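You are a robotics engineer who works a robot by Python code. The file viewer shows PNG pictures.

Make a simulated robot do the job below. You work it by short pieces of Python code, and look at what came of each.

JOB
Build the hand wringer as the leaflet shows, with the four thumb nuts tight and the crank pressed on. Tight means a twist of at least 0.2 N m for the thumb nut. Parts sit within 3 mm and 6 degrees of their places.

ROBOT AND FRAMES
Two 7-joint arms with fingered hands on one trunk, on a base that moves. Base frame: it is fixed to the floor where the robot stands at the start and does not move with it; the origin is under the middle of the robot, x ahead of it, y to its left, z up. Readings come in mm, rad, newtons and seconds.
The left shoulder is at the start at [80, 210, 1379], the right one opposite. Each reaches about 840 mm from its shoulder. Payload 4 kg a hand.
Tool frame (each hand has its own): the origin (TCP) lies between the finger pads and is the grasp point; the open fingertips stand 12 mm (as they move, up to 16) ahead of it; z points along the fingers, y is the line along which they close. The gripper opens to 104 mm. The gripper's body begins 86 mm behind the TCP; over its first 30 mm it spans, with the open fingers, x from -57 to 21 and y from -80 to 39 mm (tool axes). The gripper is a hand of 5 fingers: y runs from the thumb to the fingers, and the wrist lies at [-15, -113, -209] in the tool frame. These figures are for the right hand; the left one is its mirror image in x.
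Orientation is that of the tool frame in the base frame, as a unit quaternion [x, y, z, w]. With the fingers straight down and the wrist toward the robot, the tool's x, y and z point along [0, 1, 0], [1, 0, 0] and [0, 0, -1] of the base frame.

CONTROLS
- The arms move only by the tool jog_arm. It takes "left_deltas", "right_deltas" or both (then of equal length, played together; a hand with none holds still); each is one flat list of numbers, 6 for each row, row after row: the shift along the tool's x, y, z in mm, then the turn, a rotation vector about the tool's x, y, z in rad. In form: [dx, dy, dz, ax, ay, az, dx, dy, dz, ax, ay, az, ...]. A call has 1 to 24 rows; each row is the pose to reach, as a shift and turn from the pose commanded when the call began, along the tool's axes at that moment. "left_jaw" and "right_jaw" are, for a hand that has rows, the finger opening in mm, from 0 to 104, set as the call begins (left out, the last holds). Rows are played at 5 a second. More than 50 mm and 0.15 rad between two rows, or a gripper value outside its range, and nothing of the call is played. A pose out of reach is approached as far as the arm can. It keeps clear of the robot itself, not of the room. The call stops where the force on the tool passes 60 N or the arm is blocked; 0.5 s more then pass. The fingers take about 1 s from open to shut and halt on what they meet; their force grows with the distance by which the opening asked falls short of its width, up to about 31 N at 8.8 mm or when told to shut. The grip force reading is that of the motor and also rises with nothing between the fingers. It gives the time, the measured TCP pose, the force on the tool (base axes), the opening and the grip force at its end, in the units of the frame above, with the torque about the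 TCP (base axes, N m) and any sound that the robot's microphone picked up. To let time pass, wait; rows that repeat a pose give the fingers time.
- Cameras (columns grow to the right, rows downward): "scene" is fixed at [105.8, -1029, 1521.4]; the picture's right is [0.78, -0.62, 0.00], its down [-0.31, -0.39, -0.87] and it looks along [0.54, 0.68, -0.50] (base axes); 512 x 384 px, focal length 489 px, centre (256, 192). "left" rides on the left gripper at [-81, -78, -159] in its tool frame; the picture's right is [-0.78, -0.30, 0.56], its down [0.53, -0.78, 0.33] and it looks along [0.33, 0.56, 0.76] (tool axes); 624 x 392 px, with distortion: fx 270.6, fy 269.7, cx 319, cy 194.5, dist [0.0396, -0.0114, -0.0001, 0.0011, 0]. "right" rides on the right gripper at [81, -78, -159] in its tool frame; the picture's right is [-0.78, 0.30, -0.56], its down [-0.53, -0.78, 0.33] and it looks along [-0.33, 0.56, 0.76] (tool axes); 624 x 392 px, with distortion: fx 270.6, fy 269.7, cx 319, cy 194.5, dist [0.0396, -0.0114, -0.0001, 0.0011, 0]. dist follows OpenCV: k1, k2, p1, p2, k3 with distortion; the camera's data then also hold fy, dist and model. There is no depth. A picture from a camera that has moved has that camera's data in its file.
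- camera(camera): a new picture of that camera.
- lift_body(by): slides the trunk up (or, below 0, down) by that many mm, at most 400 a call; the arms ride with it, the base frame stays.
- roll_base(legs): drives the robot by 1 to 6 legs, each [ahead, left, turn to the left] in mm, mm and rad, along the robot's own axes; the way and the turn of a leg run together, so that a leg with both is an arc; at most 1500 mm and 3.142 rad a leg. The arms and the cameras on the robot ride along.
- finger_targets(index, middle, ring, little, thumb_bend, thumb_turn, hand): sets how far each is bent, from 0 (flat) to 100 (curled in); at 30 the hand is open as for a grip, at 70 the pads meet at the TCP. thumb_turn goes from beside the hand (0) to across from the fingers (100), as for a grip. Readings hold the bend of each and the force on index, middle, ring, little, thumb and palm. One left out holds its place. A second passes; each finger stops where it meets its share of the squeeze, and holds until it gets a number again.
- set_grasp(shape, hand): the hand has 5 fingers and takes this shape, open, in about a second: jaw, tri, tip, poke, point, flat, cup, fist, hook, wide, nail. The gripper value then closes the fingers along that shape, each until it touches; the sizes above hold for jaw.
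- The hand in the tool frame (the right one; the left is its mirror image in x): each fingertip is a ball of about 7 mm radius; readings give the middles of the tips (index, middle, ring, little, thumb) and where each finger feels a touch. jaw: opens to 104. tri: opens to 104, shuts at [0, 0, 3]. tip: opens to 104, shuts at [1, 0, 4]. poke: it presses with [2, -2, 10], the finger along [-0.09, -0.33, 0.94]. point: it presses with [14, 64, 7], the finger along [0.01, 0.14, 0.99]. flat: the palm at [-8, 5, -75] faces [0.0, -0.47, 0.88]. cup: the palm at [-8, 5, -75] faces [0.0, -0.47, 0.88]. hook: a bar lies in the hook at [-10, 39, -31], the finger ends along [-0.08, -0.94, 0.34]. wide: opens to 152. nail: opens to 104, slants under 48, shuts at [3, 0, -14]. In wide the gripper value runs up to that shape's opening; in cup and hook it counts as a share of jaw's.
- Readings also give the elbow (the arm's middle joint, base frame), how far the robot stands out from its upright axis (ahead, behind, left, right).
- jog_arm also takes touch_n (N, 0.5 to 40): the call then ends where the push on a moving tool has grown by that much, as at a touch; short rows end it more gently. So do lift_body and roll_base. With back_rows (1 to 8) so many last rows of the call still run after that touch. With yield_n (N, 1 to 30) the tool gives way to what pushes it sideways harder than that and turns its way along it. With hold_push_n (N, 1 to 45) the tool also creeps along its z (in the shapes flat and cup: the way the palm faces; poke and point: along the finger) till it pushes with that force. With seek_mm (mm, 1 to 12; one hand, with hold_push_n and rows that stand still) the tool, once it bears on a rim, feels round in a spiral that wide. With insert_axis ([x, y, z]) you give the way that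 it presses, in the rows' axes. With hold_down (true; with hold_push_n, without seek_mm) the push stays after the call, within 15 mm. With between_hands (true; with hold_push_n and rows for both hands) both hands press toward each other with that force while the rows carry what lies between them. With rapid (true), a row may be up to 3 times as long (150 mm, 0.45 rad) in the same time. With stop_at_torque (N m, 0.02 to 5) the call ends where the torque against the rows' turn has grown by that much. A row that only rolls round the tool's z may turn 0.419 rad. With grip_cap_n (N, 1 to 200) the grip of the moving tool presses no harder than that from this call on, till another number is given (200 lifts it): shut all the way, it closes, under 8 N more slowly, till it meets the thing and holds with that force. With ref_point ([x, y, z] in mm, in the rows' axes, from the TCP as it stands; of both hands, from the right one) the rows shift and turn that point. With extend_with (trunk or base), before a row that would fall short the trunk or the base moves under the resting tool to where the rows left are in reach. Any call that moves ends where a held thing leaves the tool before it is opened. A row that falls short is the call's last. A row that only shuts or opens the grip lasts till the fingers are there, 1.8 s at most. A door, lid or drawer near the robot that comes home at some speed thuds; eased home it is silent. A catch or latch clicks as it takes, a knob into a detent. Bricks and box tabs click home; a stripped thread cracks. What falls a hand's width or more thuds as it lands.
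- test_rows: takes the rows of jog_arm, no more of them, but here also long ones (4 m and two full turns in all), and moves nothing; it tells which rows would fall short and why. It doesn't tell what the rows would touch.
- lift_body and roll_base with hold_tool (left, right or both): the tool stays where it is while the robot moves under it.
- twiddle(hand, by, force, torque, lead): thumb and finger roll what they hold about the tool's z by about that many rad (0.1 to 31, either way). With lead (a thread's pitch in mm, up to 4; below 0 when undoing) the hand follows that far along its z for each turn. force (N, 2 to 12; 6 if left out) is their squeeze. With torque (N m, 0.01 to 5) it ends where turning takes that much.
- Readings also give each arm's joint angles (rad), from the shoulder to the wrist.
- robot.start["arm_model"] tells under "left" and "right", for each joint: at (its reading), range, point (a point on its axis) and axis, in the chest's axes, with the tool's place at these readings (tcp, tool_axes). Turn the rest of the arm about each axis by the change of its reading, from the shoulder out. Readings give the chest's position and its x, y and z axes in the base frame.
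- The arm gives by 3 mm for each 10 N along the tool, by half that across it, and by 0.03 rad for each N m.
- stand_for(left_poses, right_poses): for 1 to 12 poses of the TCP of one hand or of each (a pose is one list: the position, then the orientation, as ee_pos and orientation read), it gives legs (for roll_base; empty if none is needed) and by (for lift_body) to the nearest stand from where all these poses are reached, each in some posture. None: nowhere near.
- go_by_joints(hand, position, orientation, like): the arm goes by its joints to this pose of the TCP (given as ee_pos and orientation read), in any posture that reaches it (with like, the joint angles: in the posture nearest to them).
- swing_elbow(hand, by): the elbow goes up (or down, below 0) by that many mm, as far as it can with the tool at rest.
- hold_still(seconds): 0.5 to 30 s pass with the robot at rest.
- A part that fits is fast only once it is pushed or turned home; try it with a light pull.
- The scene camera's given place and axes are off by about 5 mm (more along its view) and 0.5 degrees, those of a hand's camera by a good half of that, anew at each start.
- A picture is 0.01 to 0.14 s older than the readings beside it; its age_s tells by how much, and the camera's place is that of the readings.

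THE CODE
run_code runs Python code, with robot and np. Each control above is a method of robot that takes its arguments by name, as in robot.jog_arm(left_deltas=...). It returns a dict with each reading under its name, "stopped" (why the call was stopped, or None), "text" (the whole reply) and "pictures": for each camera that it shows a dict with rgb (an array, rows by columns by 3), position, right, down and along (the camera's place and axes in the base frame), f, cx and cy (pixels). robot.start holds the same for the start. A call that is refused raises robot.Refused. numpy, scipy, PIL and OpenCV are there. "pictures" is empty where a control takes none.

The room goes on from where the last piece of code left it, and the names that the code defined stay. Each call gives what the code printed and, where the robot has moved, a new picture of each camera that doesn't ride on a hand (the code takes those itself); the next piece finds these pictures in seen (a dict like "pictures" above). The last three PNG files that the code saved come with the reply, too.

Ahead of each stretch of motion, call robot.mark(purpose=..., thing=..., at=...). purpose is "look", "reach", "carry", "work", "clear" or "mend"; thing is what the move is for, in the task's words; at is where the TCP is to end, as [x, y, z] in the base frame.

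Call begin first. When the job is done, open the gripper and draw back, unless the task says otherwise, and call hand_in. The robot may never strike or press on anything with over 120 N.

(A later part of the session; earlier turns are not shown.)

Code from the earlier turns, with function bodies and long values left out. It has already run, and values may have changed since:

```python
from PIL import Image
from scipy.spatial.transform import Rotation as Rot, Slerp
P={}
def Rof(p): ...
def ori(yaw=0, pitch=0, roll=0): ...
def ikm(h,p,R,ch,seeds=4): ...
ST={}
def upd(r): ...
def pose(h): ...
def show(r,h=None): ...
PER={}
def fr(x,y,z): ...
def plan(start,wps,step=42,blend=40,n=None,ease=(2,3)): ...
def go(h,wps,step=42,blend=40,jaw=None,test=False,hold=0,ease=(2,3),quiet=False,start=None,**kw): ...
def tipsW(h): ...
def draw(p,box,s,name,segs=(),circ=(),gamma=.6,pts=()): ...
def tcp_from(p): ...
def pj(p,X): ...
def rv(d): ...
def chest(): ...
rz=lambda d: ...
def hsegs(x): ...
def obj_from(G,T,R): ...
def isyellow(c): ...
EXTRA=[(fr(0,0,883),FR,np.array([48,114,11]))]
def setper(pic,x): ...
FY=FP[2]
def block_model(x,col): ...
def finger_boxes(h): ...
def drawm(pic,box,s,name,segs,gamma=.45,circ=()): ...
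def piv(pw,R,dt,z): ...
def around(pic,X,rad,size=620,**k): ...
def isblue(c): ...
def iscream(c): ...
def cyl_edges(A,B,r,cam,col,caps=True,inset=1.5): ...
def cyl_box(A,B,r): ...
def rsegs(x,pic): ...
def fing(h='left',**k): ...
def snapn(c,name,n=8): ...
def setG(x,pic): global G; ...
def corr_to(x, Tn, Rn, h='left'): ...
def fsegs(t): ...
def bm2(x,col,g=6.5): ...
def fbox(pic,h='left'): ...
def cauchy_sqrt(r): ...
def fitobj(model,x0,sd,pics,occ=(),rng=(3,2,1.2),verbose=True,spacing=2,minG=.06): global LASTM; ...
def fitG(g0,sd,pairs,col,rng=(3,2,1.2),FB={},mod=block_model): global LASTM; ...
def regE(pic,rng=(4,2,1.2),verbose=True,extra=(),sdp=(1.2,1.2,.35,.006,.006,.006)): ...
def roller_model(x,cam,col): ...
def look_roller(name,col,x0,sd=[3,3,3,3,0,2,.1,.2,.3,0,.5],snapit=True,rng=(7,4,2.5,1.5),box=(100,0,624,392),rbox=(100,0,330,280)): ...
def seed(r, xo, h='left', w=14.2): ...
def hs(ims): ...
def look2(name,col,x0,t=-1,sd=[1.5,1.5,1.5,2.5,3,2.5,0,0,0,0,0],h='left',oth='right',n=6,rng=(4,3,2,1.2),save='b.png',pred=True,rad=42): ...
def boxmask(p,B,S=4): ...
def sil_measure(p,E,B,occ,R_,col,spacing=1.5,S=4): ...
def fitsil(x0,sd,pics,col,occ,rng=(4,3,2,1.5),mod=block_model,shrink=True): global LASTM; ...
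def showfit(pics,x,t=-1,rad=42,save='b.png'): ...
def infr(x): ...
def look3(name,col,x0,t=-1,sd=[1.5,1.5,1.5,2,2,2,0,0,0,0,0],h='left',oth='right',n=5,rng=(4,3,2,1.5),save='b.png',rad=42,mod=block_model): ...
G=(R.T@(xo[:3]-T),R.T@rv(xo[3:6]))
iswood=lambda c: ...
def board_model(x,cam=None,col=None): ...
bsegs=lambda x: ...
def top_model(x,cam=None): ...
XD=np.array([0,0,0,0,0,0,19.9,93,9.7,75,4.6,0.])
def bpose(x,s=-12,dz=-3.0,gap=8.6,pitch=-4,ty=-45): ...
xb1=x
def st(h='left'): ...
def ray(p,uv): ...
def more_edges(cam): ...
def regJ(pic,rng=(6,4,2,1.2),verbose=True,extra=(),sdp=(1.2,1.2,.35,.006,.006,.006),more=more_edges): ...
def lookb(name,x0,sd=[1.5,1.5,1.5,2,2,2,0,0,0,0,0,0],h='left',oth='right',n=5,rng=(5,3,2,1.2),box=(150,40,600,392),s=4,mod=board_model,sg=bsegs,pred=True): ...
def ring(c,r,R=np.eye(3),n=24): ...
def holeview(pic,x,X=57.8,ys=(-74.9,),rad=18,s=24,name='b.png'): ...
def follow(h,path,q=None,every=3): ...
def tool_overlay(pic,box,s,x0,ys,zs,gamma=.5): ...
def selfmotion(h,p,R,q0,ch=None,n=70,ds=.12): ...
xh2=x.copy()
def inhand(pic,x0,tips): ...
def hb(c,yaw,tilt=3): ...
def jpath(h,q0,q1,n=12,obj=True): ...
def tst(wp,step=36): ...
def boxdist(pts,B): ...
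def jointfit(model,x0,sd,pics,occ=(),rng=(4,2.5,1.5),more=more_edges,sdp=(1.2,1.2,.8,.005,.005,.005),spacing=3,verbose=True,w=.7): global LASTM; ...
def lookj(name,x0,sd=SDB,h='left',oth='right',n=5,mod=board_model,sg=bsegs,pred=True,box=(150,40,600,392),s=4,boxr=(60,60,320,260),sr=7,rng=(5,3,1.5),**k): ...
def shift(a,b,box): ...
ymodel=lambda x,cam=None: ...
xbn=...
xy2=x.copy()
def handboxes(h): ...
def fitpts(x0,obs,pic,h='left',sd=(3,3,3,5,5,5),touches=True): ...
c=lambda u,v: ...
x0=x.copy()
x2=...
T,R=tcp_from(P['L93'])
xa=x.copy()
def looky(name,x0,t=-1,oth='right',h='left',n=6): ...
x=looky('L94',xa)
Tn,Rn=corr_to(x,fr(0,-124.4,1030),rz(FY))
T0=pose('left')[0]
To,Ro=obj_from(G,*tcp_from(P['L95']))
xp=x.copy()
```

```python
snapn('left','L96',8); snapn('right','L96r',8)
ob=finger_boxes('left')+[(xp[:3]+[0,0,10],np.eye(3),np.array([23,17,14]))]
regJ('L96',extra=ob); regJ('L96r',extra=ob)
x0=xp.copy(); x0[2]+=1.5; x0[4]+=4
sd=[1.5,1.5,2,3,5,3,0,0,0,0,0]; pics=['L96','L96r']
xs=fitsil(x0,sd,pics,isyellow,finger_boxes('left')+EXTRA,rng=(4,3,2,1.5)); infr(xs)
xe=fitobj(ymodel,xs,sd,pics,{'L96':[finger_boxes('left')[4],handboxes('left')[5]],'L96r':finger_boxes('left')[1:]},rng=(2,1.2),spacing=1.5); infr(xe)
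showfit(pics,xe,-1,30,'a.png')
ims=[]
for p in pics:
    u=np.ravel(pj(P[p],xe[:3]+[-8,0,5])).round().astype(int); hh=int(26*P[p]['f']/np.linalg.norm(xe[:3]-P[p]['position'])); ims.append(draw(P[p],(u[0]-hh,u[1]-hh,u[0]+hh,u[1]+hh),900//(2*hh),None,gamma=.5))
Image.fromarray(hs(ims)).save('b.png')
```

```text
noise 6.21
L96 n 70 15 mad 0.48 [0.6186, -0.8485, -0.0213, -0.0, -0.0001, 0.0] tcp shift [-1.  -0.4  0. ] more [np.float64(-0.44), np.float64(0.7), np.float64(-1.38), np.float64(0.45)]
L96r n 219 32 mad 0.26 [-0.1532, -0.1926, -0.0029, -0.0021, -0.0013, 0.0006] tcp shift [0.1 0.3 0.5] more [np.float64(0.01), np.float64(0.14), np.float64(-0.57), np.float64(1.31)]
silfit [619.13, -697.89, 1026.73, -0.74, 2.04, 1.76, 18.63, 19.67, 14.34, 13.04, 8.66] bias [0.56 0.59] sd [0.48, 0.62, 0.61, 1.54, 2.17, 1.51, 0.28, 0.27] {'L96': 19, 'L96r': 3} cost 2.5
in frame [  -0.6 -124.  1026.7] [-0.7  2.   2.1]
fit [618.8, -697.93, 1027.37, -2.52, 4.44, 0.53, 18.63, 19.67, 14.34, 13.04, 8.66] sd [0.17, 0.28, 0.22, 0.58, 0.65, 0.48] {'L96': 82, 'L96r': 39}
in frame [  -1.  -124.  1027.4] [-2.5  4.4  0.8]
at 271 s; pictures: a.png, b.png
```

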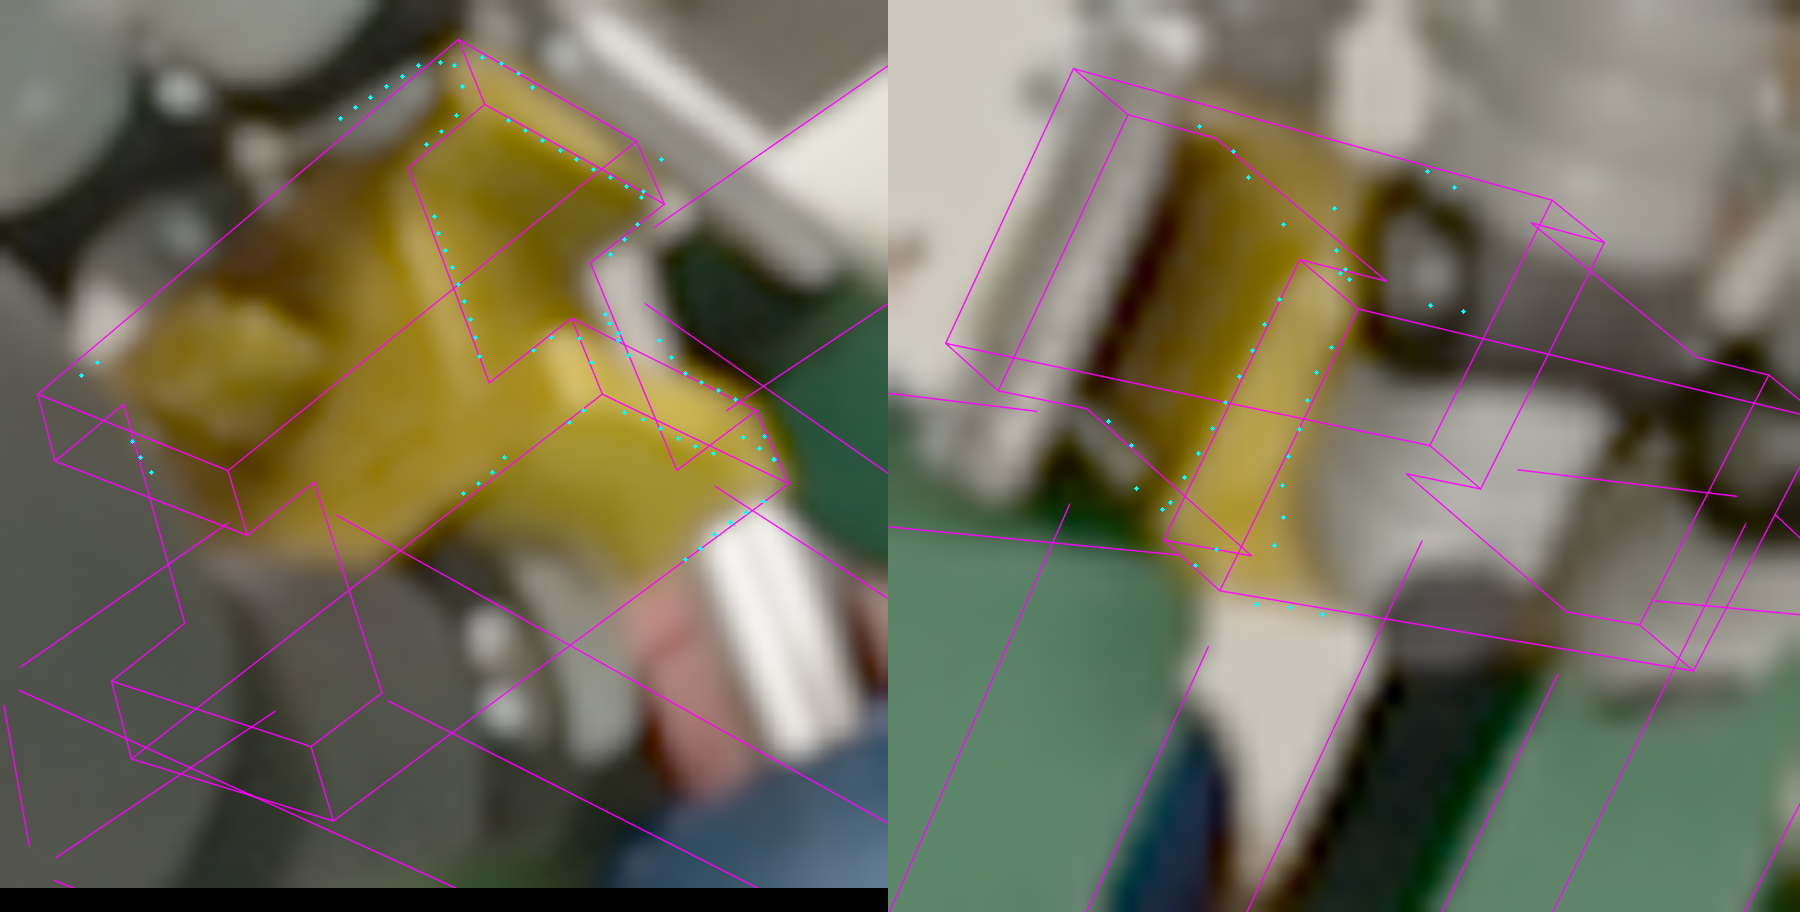

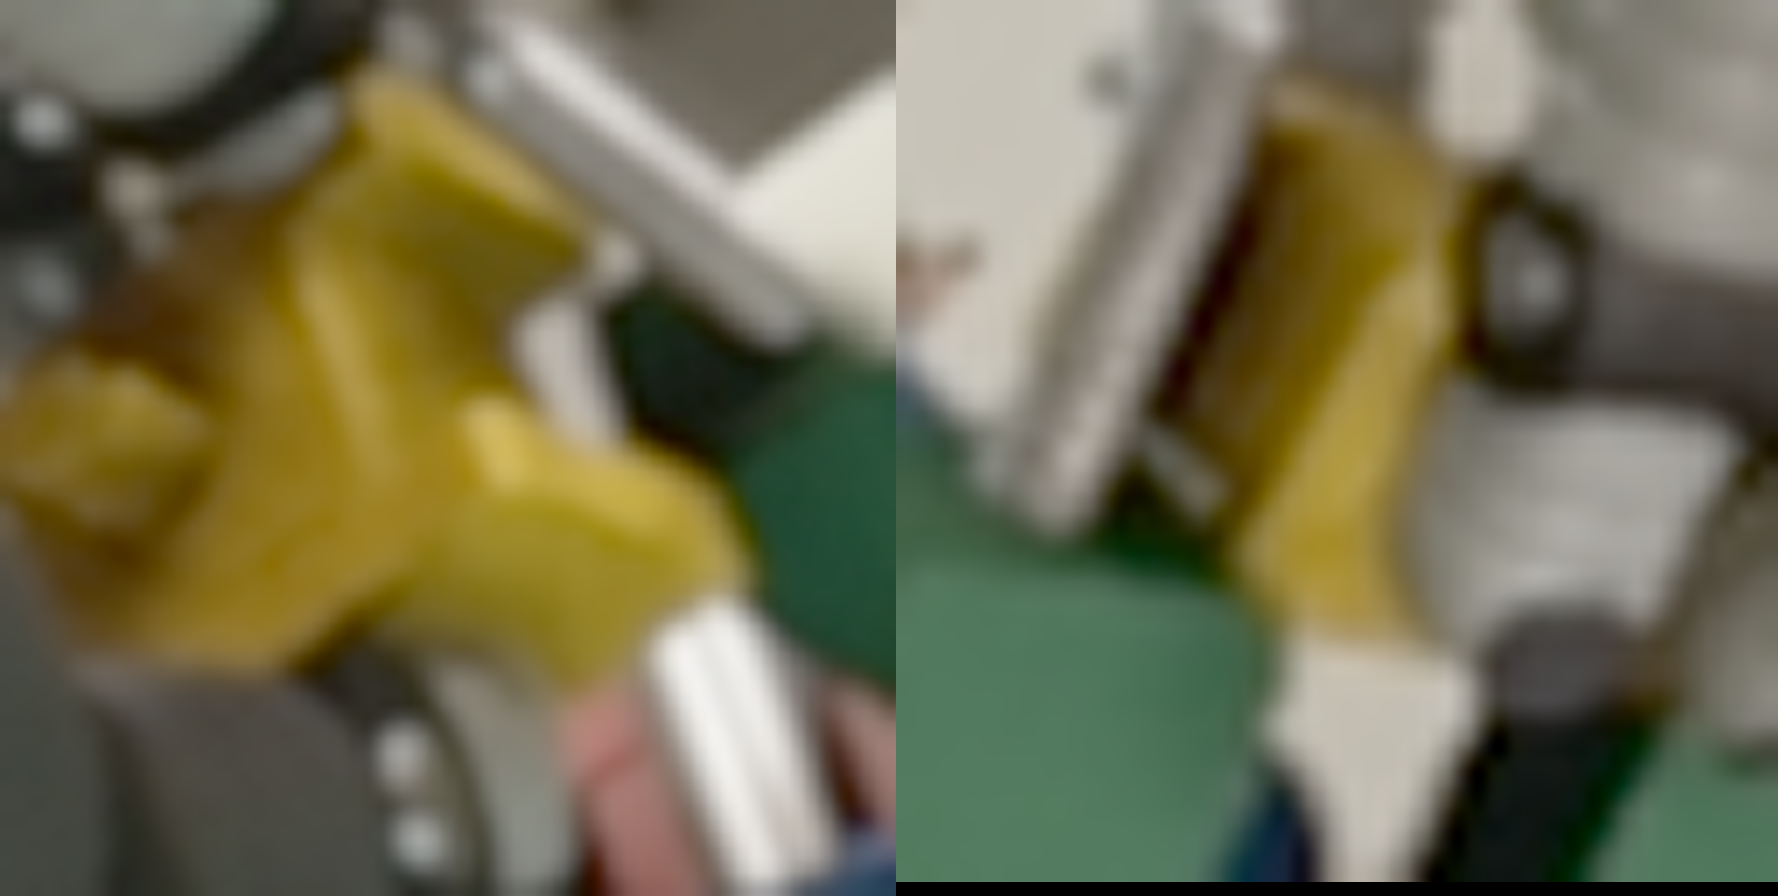

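```python
xa=xe.copy(); xa[:6]=(xs[:6]+2*xe[:6])/3; setG(xa,'L96'); infr(xa)
Tn,Rn=corr_to(xa,fr(0.1,-125.0,1028.8),rz(FY)); print(Tn-pose('left')[0]); T0=pose('left')[0]
r=go('left',[(Tn,Rn,.5),(Tn+[0,0,-22],Rn)],step=4,touch_n=3); print('down',(pose('left')[0]-T0).round(1)); st()
snapn('left','L97',6); snapn('right','L97r',6); setper('L97',PER['L96']); setper('L97r',PER['L96r'])
To,Ro=obj_from(G,*tcp_from(P['L97'])); xp=xa.copy(); xp[:3]=To; xp[3:6]=np.degrees(Rot.from_matrix(Ro).as_rotvec()); infr(xp); LASTM={}; showfit(['L97','L97r'],xp,-1,40,'a.png')
```

```text
in frame [  -0.9 -124.  1027.2] [-1.9  3.6  1.2]
[ 0.30928028 -1.37513362  1.74041871]
t 273.3 stopped: None
  left pos [616.9, -689.6, 1020.8] F [-1.8, -0.3, 0.1] T [0.02, -0.01, 0.0] w 21.7 gf 11.6 ff [6.7, 4.8, 0.0, 0.1, 11.6, 0.0] elbow [337.4, -474.8, 1228.5]
  err [ 1.  -0.2  0.4] [-0.04  0.04 -0.18]
down [  1.3  -1.6 -19.9]
273.3 [616.9, -689.6, 1020.8] bend [51.0, 52.0, 50.0, 50.0, 73.0, 100.0] ff [6.7, 4.8, 0.0, 0.1, 11.6, 0.0] 
  tips [[-6.8, 27.8, 7.4], [14.0, 25.7, 9.3], [27.6, 33.6, 0.3], [42.0, 36.5, -11.7], [-0.2, -8.1, 2.8]] touch [[-7.3, 23.5, 6.5], [12.7, 22.3, 9.6], None, None, [1.2, -4.2, 4.1]] F [-1.8, -0.3, 0.1]
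noise 8.48
noise 4.93
in frame [   0.4 -124.2 1008.7] [ 0.   0.1 -0.1]
at 273 s; pictures: scene, a.png
```

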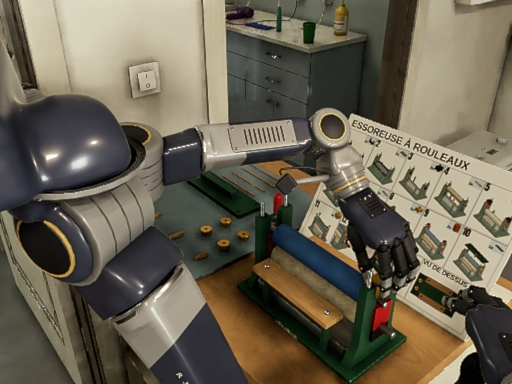

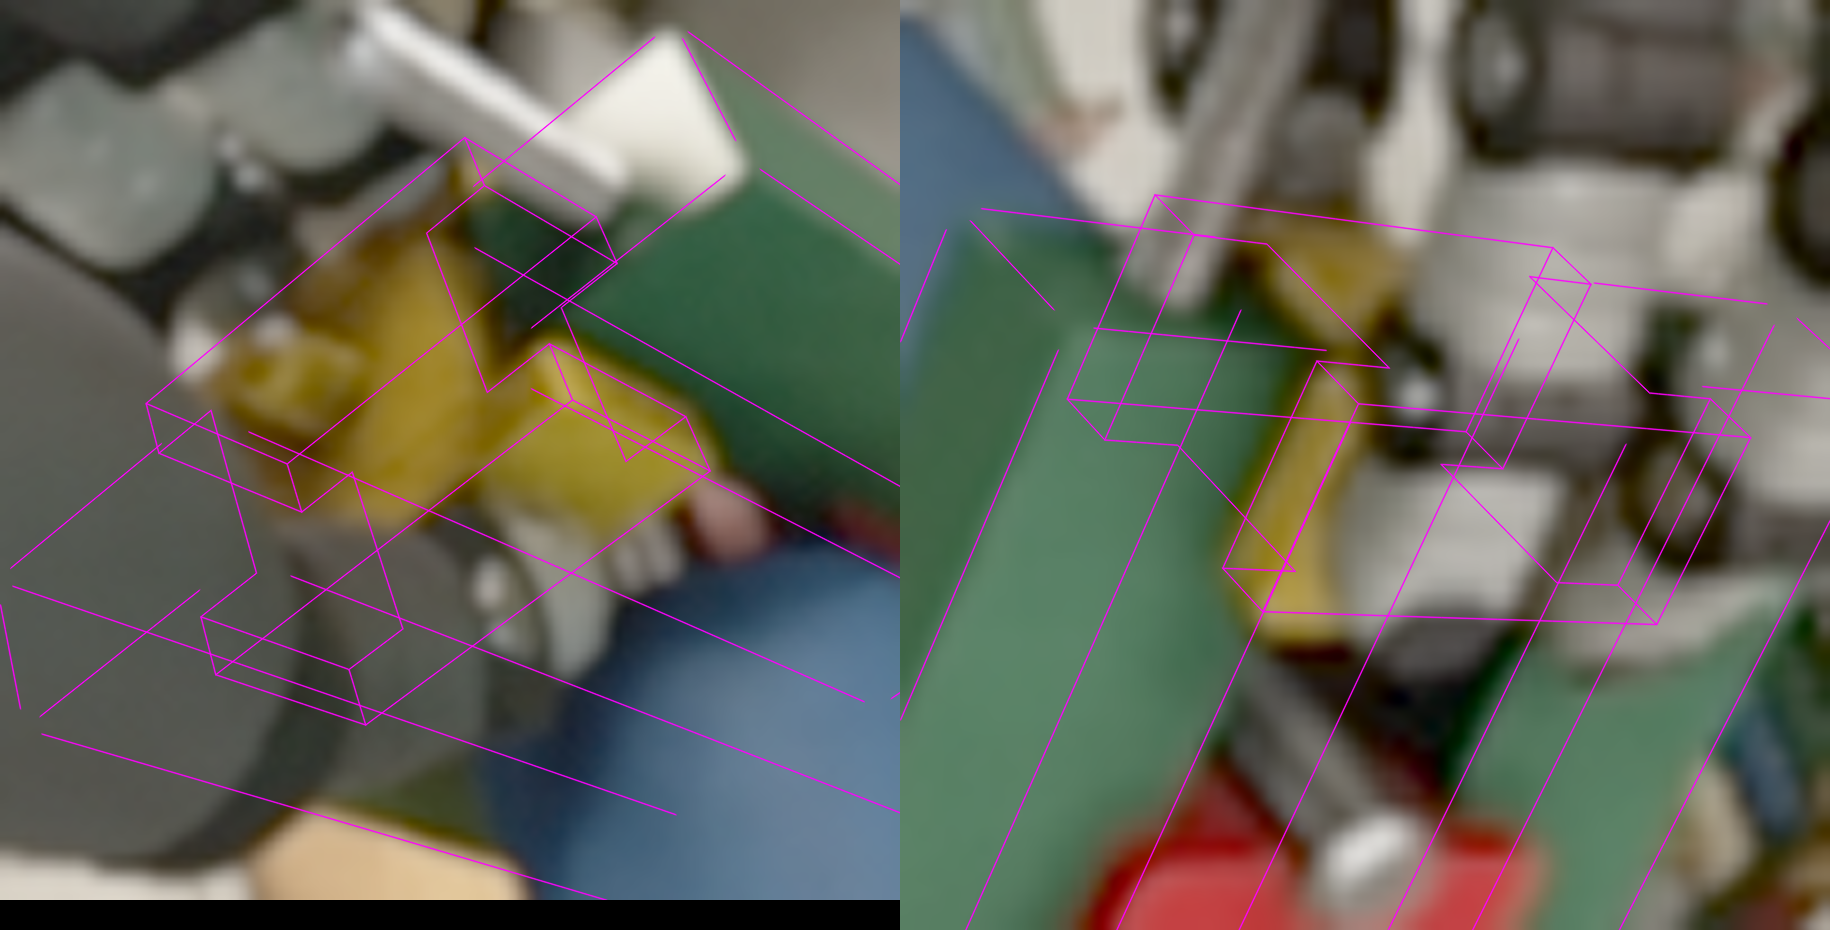

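```python
robot.mark(purpose='clear',thing='yellow block',at=(pose('left')[0]+[0,0,80]).tolist())
T,R=pose('left')
r=upd(robot.jog_arm(left_deltas=[0]*6,left_jaw=52)); show(r,'left'); print(r['text'][-200:])
snapn('left','L98',6); snapn('right','L98r',6); setper('L98',PER['L96']); setper('L98r',PER['L96r']); st()
xp=np.r_[fr(0,-124.9,985),0,0,FY,xy2[6:]]; LASTM={}; showfit(['L98','L98r'],xp,-1,45,'a.png')
```

```text
t 273.9 stopped: None
  left pos [618.2, -688.8, 1021.5] F [-0.8, -1.2, -0.2] T [0.04, 0.01, -0.01] w 4.8 gf 0.1 ff [0.3, 0.2, 0.0, 0.0, 0.4, 0.1] elbow [337.4, -474.8, 1228.5]
, heading: [146.0, -404.7, -0.004]
stands out: [528.0, 270.0, 293.0, 681.0]
chest position: [148.5, -407.4, 1262.9]
chest axes: [[1.0, -0.0046, -0.0021], [0.0046, 1.0, 0.0024], [0.0021, -0.0024, 1.0]]
noise 5.41
noise 4.65
273.9 [618.2, -688.8, 1021.5] bend [50.0, 51.0, 48.0, 48.0, 70.0, 100.0] ff [0.3, 0.2, 0.0, 0.0, 0.4, 0.1] 
  tips [[-7.0, 30.2, 7.6], [13.8, 27.7, 9.6], [27.6, 36.1, 0.2], [42.0, 38.2, -12.0], [0.7, -10.3, 3.5]] touch [None, None, None, None, [-1.8, -6.6, 7.1]] F [-0.8, -1.2, -0.2]
at 274 s; pictures: scene, a.png
```

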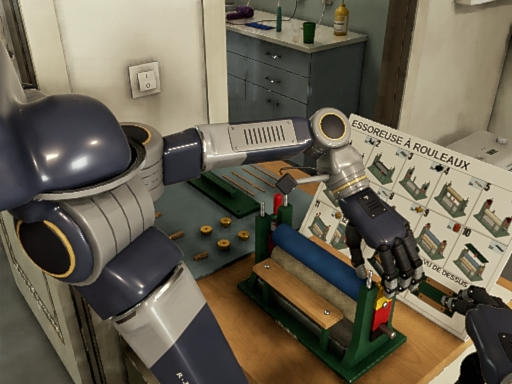

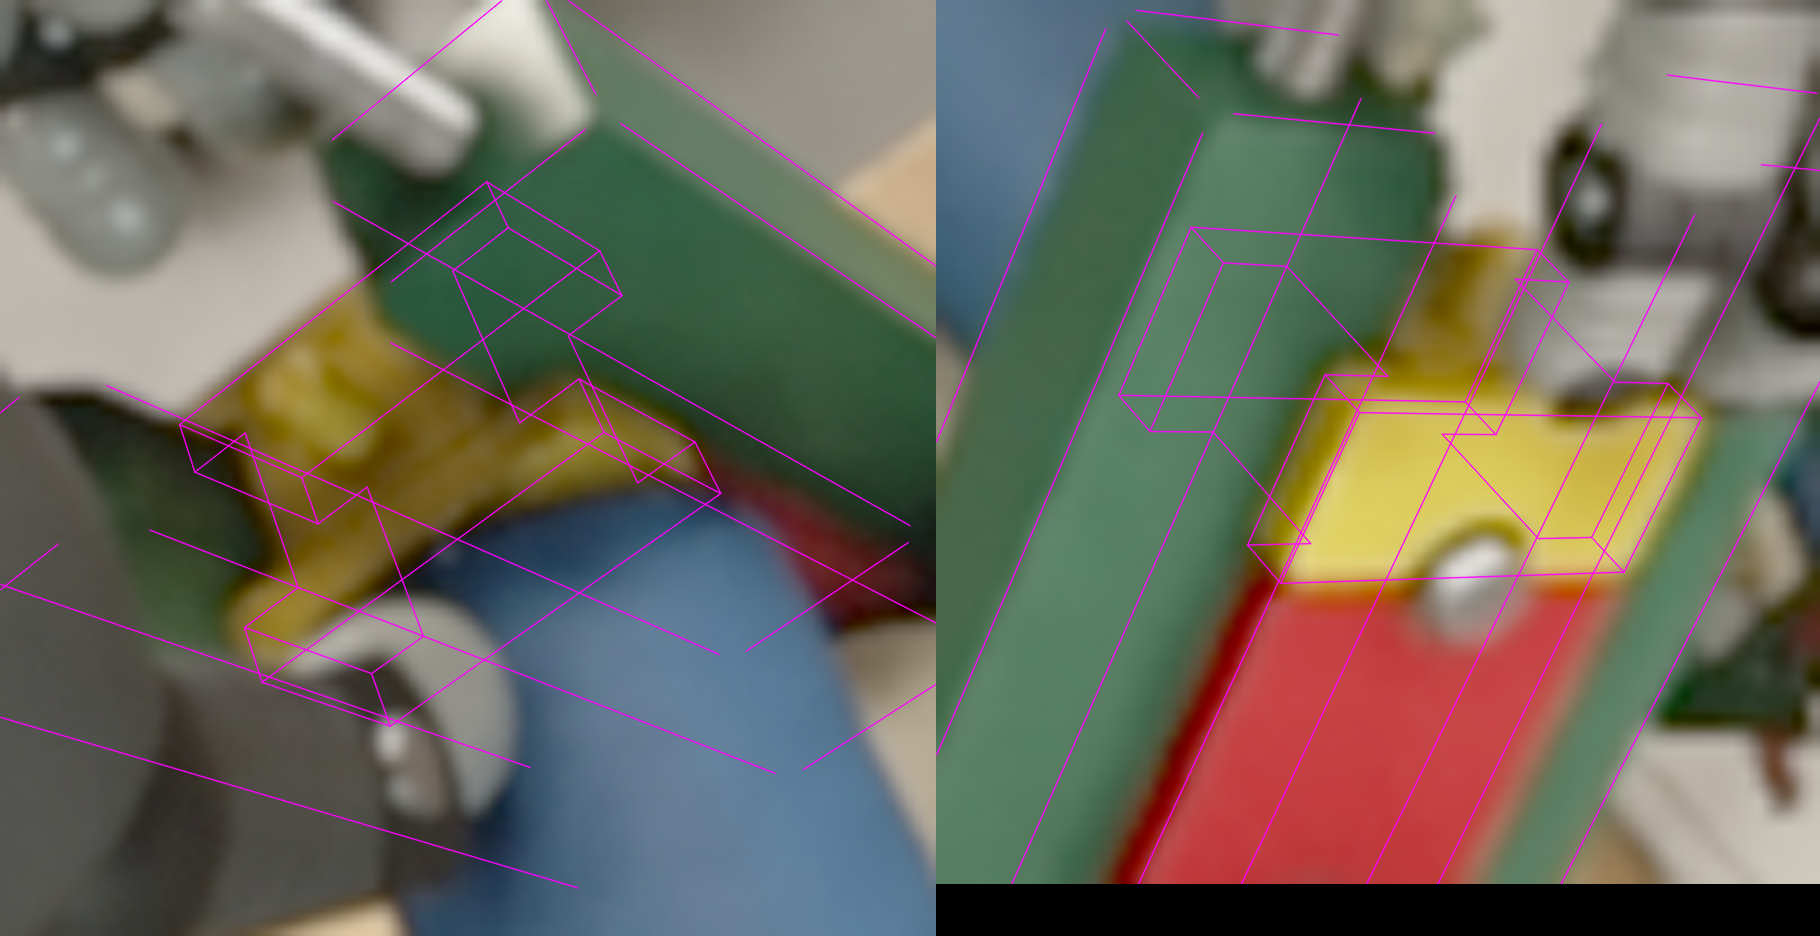

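```python
xbf=np.r_[fr(58.3,0,955.5),0,0,FY,XD[6:]]
draw(P['L98'],(0,0,624,392),3,'a.png',segs=bsegs(xbf)+bsegs(xbn),gamma=.6)
xy1=np.array([483.6,-50.4,867.8,0,0,1,*xy2[6:]])
xy1=fitobj(ymodel,xy1,[3,3,.3,0,0,5,0,0,0,0,0],['L80','L84','L70'],{'L80':[],'L84':board_model(xh2)[1],'L70':board_model(xb1)[1]},rng=(6,4,2,1.2))
ims=[]
for pic in('L80','L84','L70'):
    u=np.ravel(pj(P[pic],xy1[:3]+[0,0,10])).round().astype(int); v1=min(392,u[1]+40); ims.append(drawm(pic,(u[0]-40,v1-80,u[0]+40,v1),8,None,hsegs(xy1),gamma=.6))
Image.fromarray(hs(ims)).save('b.png')
Ry=ori(90+xy1[5],0,0); Ty=xy1[:3]*[1,1,0]+[0,0,884.5]-Ry@np.array([2,1.5,0]); print(Ty)
T,R=pose('left')
wp=[(T+[0,0,70],R,30),(np.array([590,-500,1105.]),ori(-45,0,0),60),(np.array([530,-280,1070.]),ori(30,0,0),60),(Ty+[5,-25,100],ori(80,0,0),35),(Ty+[0,0,38],Ry)]
tst(wp,42)
for yaw in(90,-90):
    q,e,m,el=ikm('left',fr(0,124.9,1050),ori(yaw,0,0),chest()); print(yaw,q.round(2),round(e,2),round(m,2),el.round(0))
qq=follow('left',plan(pose('left'),wp,42,40),every=3)
```

```text
fit [477.8, -49.61, 867.51, 0.0, 0.0, -10.22, 18.63, 19.67, 14.34, 13.04, 8.66] sd [0.12, 0.34, 0.27, 0.35] {'L80': 57, 'L84': 46, 'L70': 29}
[479.50220307 -51.43767991 884.5       ]
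every row is in reach
90 [-1.19  1.48  1.39  0.86 -2.01 -1.84  1.8 ] 0.0 0.17 [ 318. -481. 1232.]
-90 [ 0.3   1.23 -1.15  1.4   1.5  -1.36 -0.6 ] 0.0 0.65 [ 488.  -96. 1155.]
0 [ 618. -689. 1035.] [-1.1   1.39  1.29  0.78 -0.51 -1.38 -1.37] err 0.0 m 0.62 [ 343. -466. 1202.]
3 [ 611. -642. 1095.] [-1.2   1.38  1.14  1.11 -0.51 -1.55 -1.17] err 0.0 m 0.46 [ 316. -476. 1199.]
6 [ 598. -555. 1101.] [-1.39  1.47  1.31  1.52 -0.84 -1.5  -1.08] err 0.0 m 0.48 [ 261. -493. 1229.]
9 [ 583. -475. 1101.] [-1.49  1.43  1.28  1.8  -1.   -1.46 -0.86] err 0.0 m 0.38 [ 232. -493. 1217.]
12 [ 564. -406. 1090.] [-1.55  1.27  1.21  2.   -1.08 -1.47 -0.53] err 0.0 m 0.32 [ 213. -481. 1167.]
15 [ 546. -338. 1079.] [-1.57  1.14  1.18  2.14 -1.23 -1.48 -0.21] err 0.0 m 0.29 [ 207. -465. 1130.]
18 [ 527. -265. 1062.] [-1.57  1.11  1.28  2.22 -1.38 -1.43  0.05] err 0.0 m 0.3 [ 207. -462. 1124.]
21 [ 506. -172. 1025.] [-1.45  1.19  1.55  2.27 -1.42 -1.2   0.22] err 0.0 m 0.29 [ 239. -474. 1150.]
24 [485. -78. 977.] [-1.16  1.09  1.73  2.2  -1.31 -1.12  0.36] err 0.0 m 0.36 [ 315. -450. 1128.]
27 [480. -51. 922.] [-1.14  0.92  1.89  2.12 -1.1  -1.07  0.39] err 0.0 m 0.44 [ 309. -425. 1087.]
at 274 s; pictures: scene, a.png, b.png
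```

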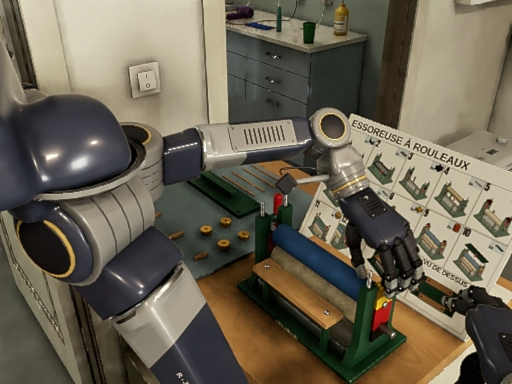

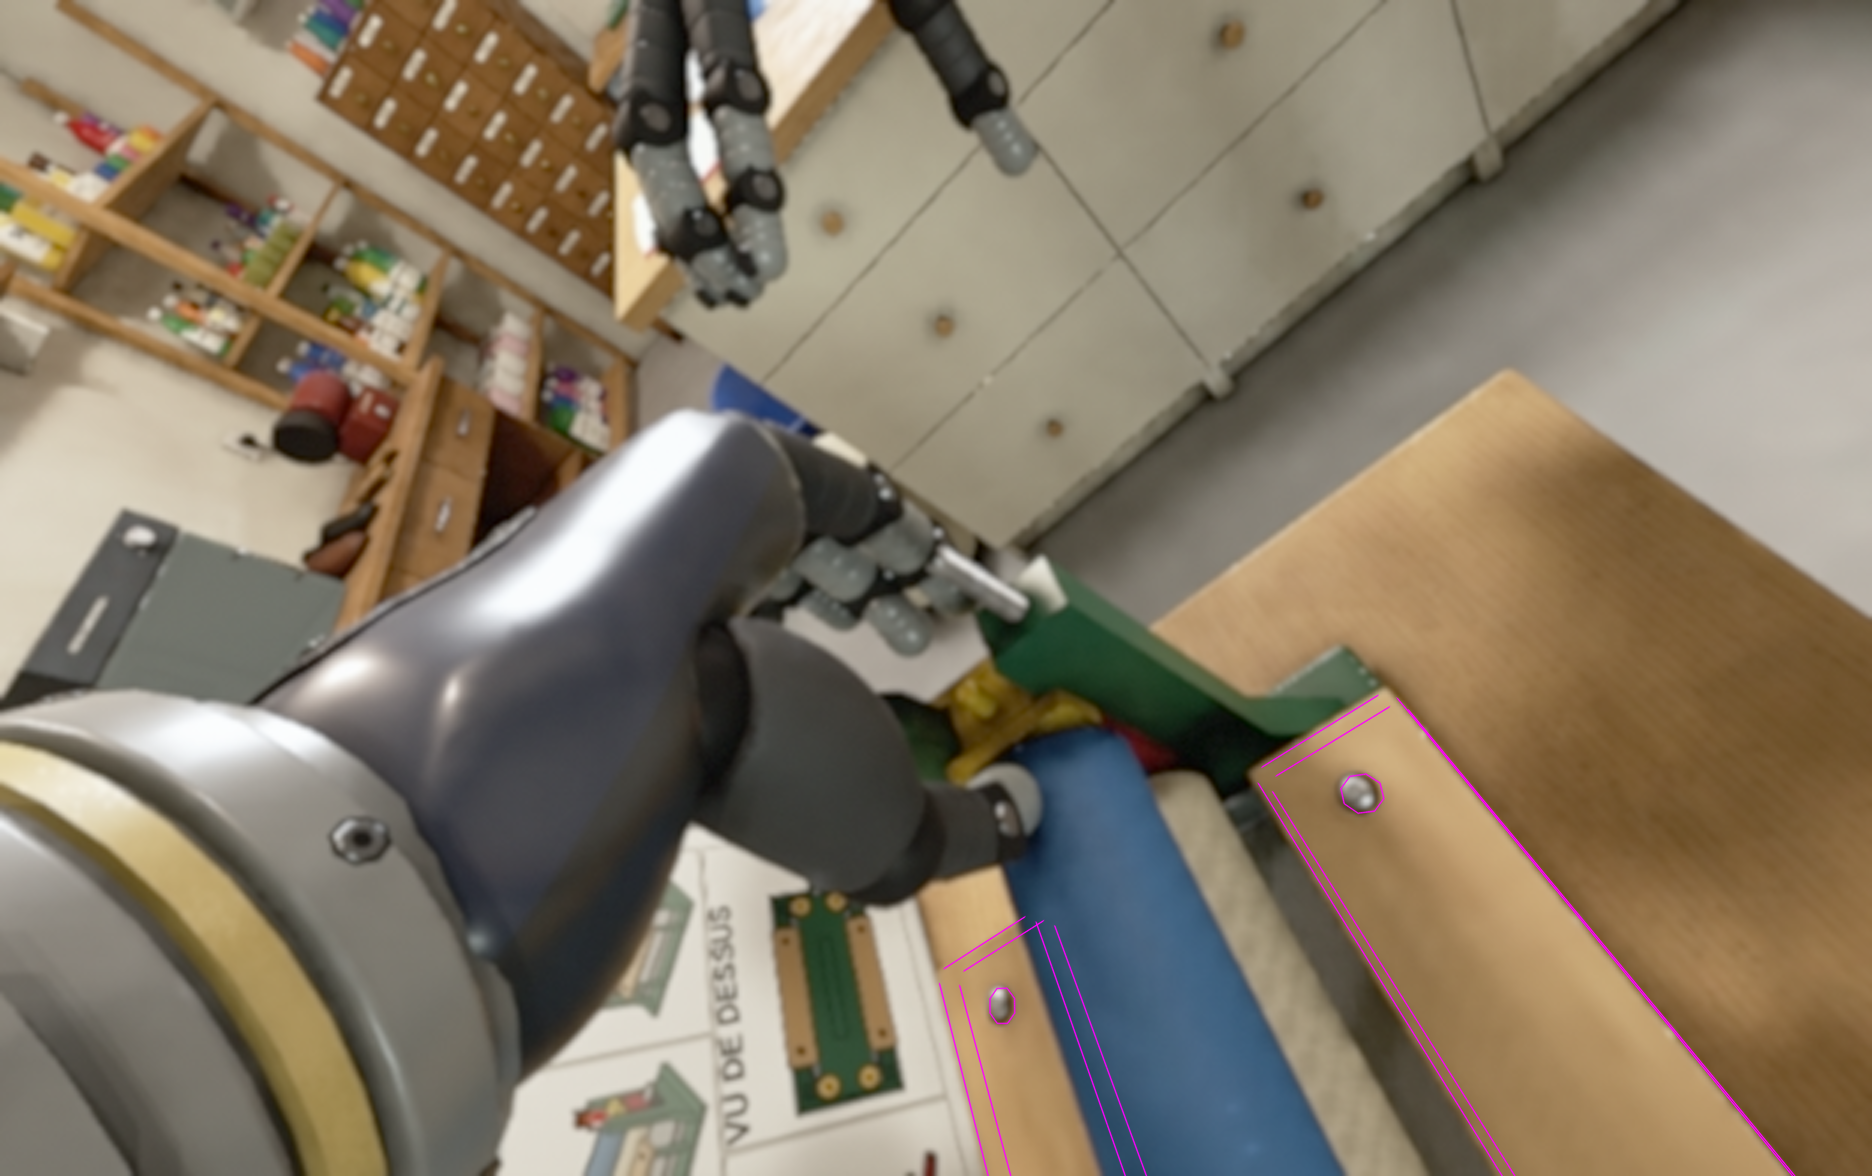

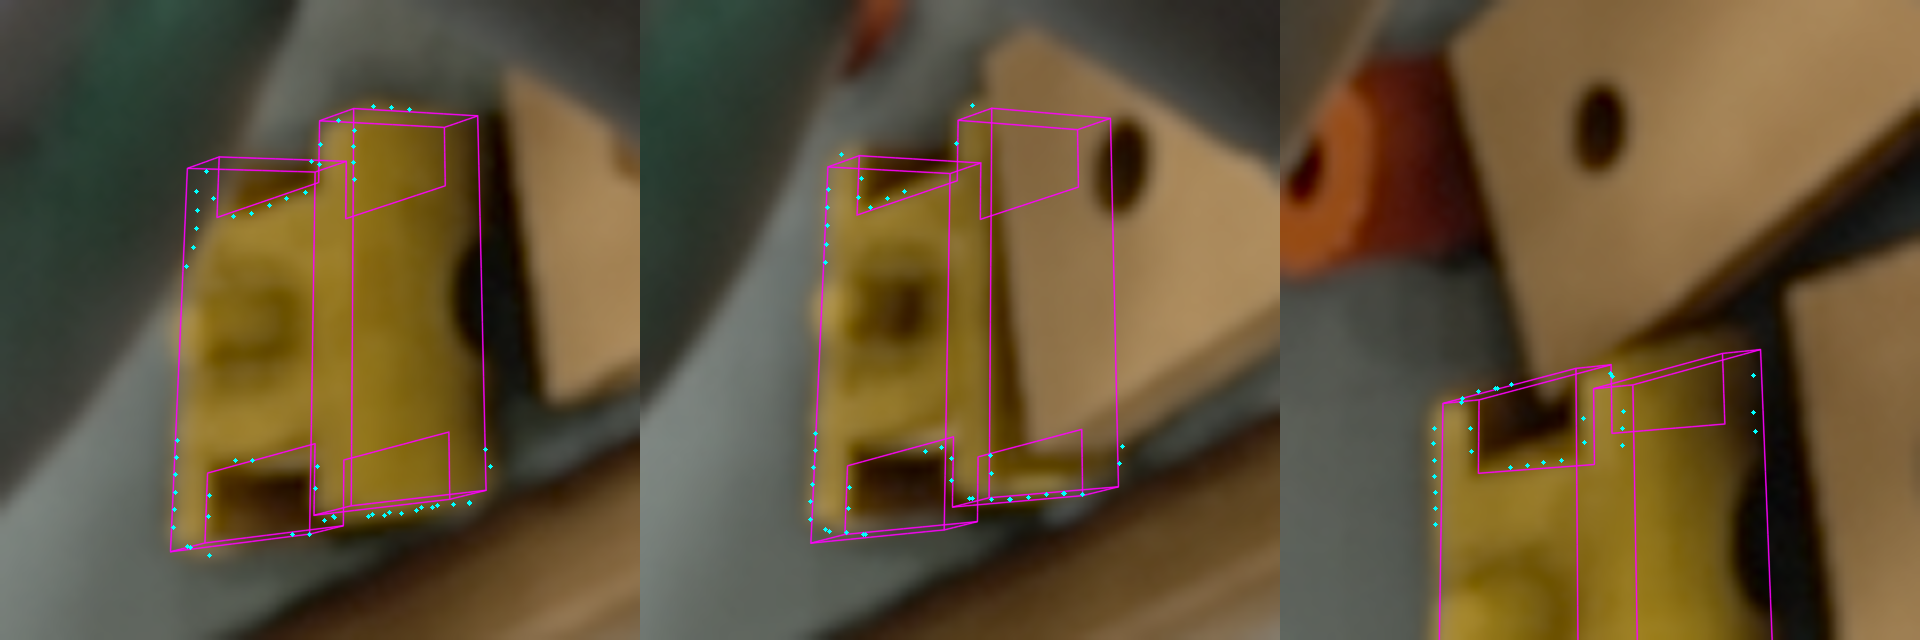

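```python
wp=[(T+[0,0,72],R,30),(np.array([590,-500,1105.]),ori(-45,0,0),60),(np.array([530,-280,1070.]),ori(25,0,0),60),(Ty+[5,-25,100],ori(70,0,0),35),(Ty+[0,0,36],Ry)]
robot.mark(purpose='reach',thing='yellow block',at=Ty.tolist())
r=tst(wp,44)
if 'every row' in r['text']:
    r=go('left',wp,step=44,ease=(4,4),jaw=52); st(); print(ST['left_joint angles'])
    snapn('left','L99',5)
    x=fitobj(ymodel,xy1,[3,3,.4,0,0,4,0,0,0,0,0],['L99'],[finger_boxes('left')[4],handboxes('left')[5]],rng=(8,5,2,1.2))
    T,R=tcp_from(P['L99']); print(((T+np.array(ST['left_fingertips'])@R.T-x[:3])@rz(x[5])).round(1))
    drawm('L99',(100,40,560,392),4,'a.png',hsegs(x),circ=[(t,7) for t in tipsW('left')],gamma=.7)
```

```text
every row is in reach
t 281.6 stopped: None
  left pos [477.2, -51.7, 918.2] F [0.2, -0.1, 0.1] T [0.0, 0.03, -0.01] w 52.0 gf 0.0 ff [0.0, 0.0, 0.1, 0.0, 0.0, 0.1] elbow [281.1, -405.7, 1056.4]
  err [-2.3 -0.3 -2.3] [-0.26 -0.32  0.46]
281.6 [477.2, -51.7, 918.2] bend [50.0, 50.0, 50.0, 50.0, 50.0, 100.0] ff [0.0, 0.0, 0.1, 0.0, 0.0, 0.1] 
  tips [[-6.2, 33.2, 3.9], [10.7, 33.4, 3.6], [27.6, 33.2, -0.4], [43.1, 35.7, -12.6], [0.4, -33.8, 3.3]] touch [None, None, None, None, [-1.8, -6.6, 7.1]] F [0.2, -0.1, 0.1]
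[-1.22, 0.785, 1.883, 2.133, -1.03, -1.183, 0.475]
noise 5.66
fit [477.74, -52.54, 867.42, 0.0, 0.0, -10.48, 18.63, 19.67, 14.34, 13.04, 8.66] sd [0.22, 0.24, 0.39, 0.53] {'L99': 48}
[[  4.3  33.1  46. ]
 [-12.6  33.1  46.2]
 [-29.5  32.8  50.1]
 [-45.1  35.2  62.3]
 [ -1.7 -34.   46.9]]
at 282 s; pictures: scene, a.png
```

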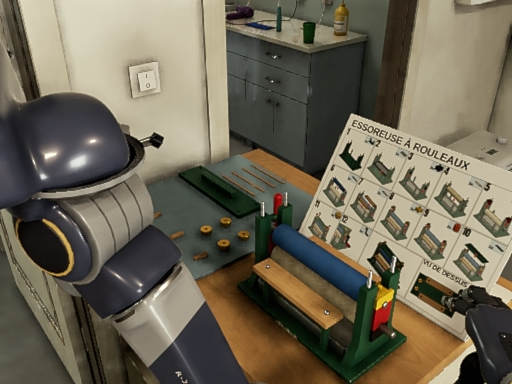

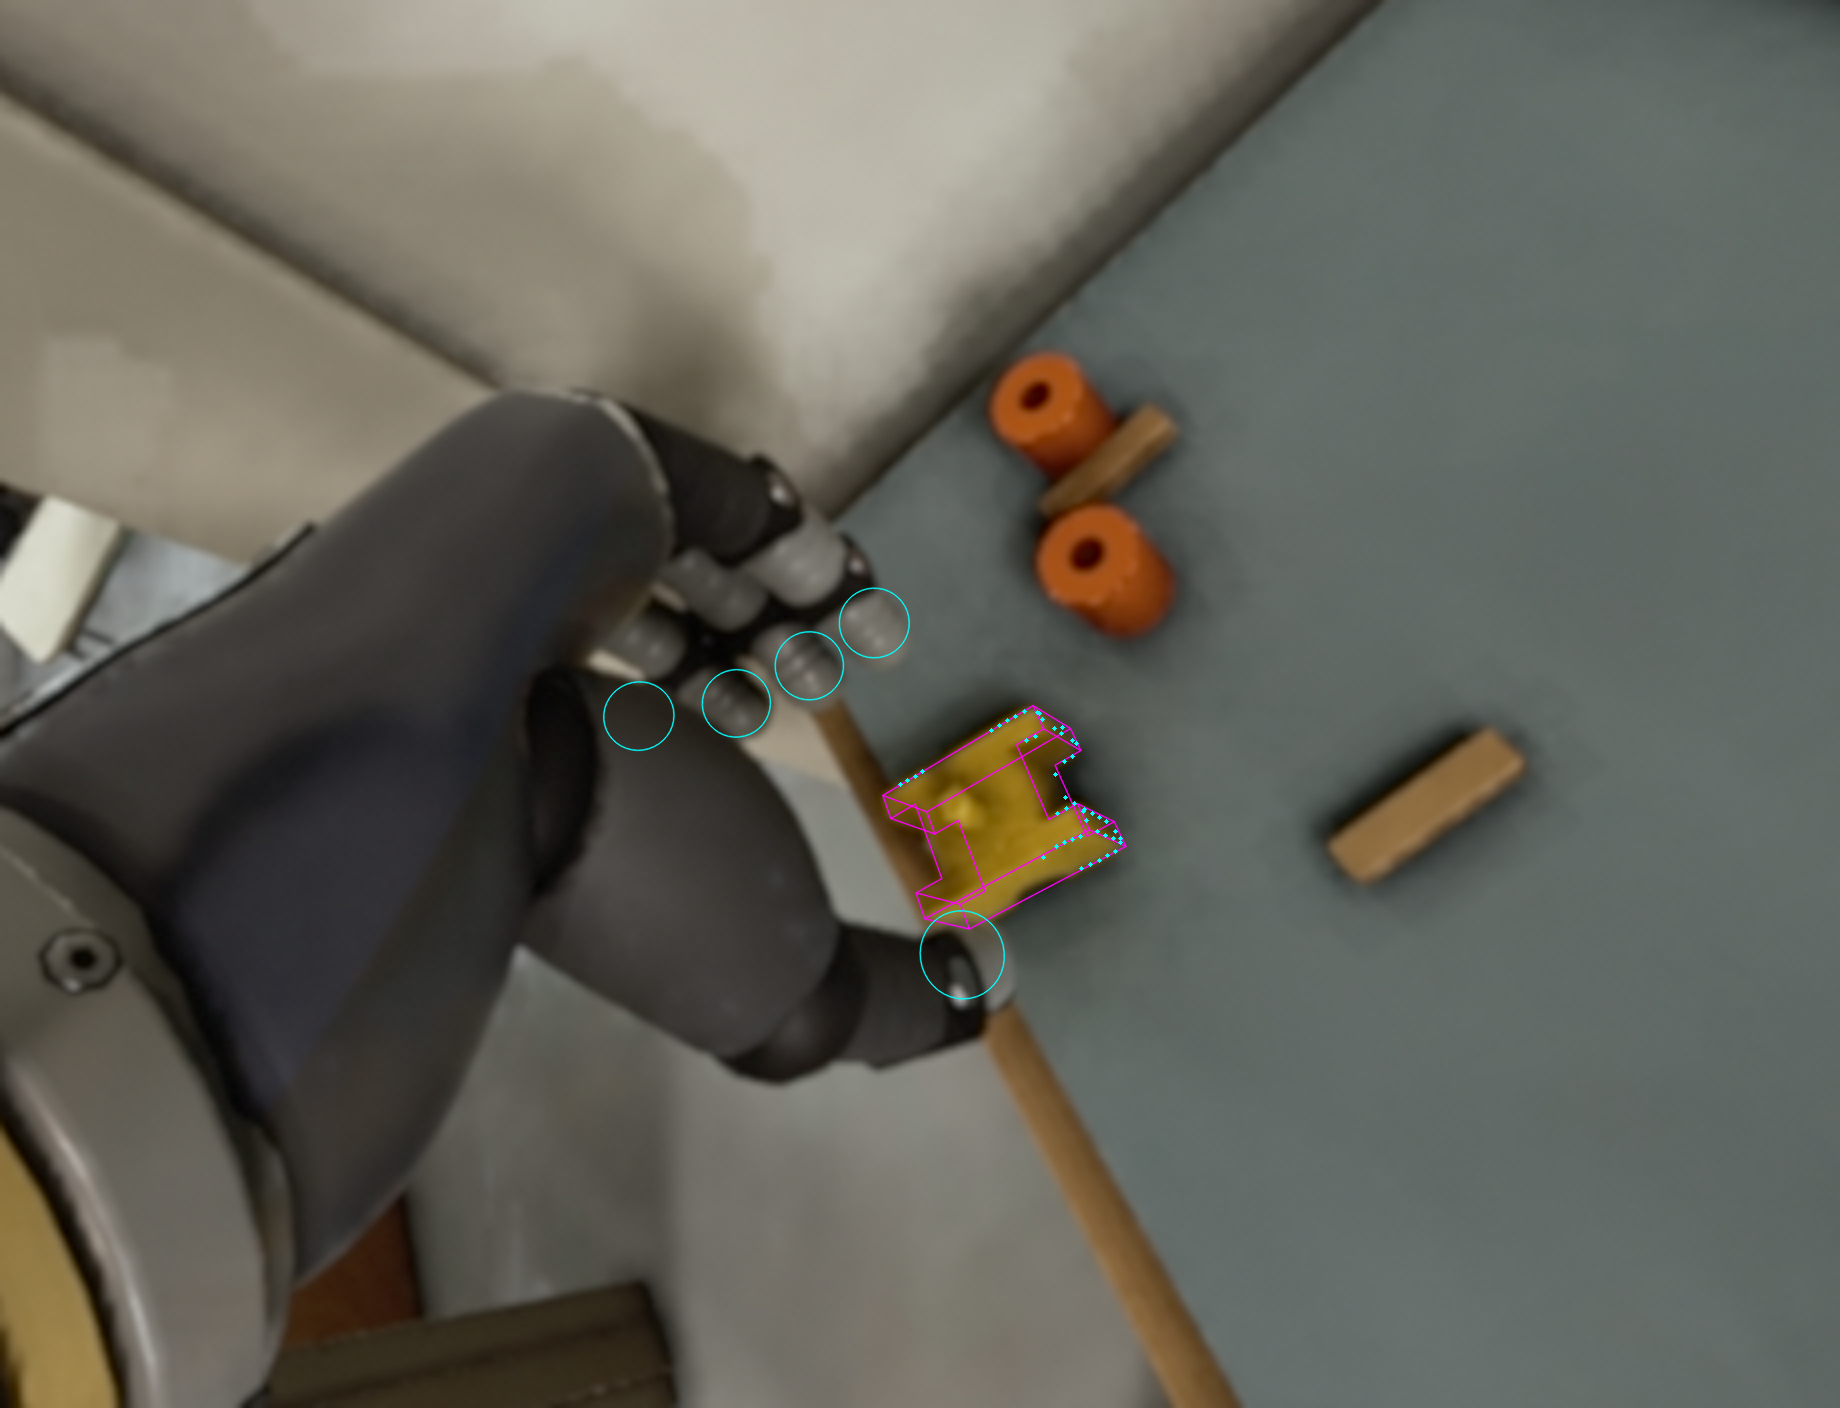

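```python
xy1=x.copy(); T,R=pose('left')
r=go('left',[(T+rz(x[5])@np.array([3.5,0,-32]),R)],step=14,touch_n=4); print(tipsW('left')[:,2].round(1))
if tipsW('left')[:2,2].min()<878.3: print('low')
r=fing(index=70,middle=70,thumb_bend=70)
x0=seed(r,xy1); snapn('left','L100',5)
x=fitobj(ymodel,x0,[2,2,1,2,2,4,0,0,0,0,0],['L100'],[finger_boxes('left')[4],handboxes('left')[5]],rng=(6,4,2,1.2),spacing=1.5)
T,R=tcp_from(P['L100']); print(((T+np.array(ST['left_fingertips'])@R.T-x[:3])@rv(x[3:6])).round(1))
drawm('L100',(270,170,400,320),9,'a.png',hsegs(x),gamma=.6);
```

```text
t 283.3 stopped: None
  left pos [480.4, -52.4, 885.9] F [0.6, -0.1, -0.3] T [-0.03, -0.03, 0.0] w 52.0 gf 0.1 ff [0.0, 0.0, 0.0, 0.1, 0.0, 0.1] elbow [271.4, -407.8, 1051.3]
  err [-0.2 -0.1 -0.3] [ 0.   -0.   -0.11]
[881.9 882.1 886.  898.1 882.7]
t 284.6 None bend [52.0, 54.0, 50.0, 50.0, 72.0, 100.0] ff [5.6, 7.8, 0.0, 0.1, 13.9, 0.1] w 23.7 F [-0.13, 0.01, 1.32] 
  tips [[-6.7, 25.8, 8.0], [11.5, 24.1, 9.0], [27.6, 33.2, -0.4], [43.1, 35.7, -12.6], [-1.7, -11.6, 4.7]] [[-7.8, 21.0, 7.9], [12.5, 19.5, 7.8], None, None, [-1.2, -6.5, 5.5]]
fit [479.83, -47.53, 867.15, -2.36, 1.18, -5.54, 18.63, 19.67, 14.34, 13.04, 8.66] sd [0.35, 0.54, 0.89, 0.58, 0.87, 0.6] {'L100': 47}
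[[  9.   18.1  14.5]
 [ -9.3  17.9  13. ]
 [-24.9  27.9  22.5]
 [-40.4  31.1  34.4]
 [  1.  -18.9  16.1]]
at 285 s; pictures: scene, a.png
```

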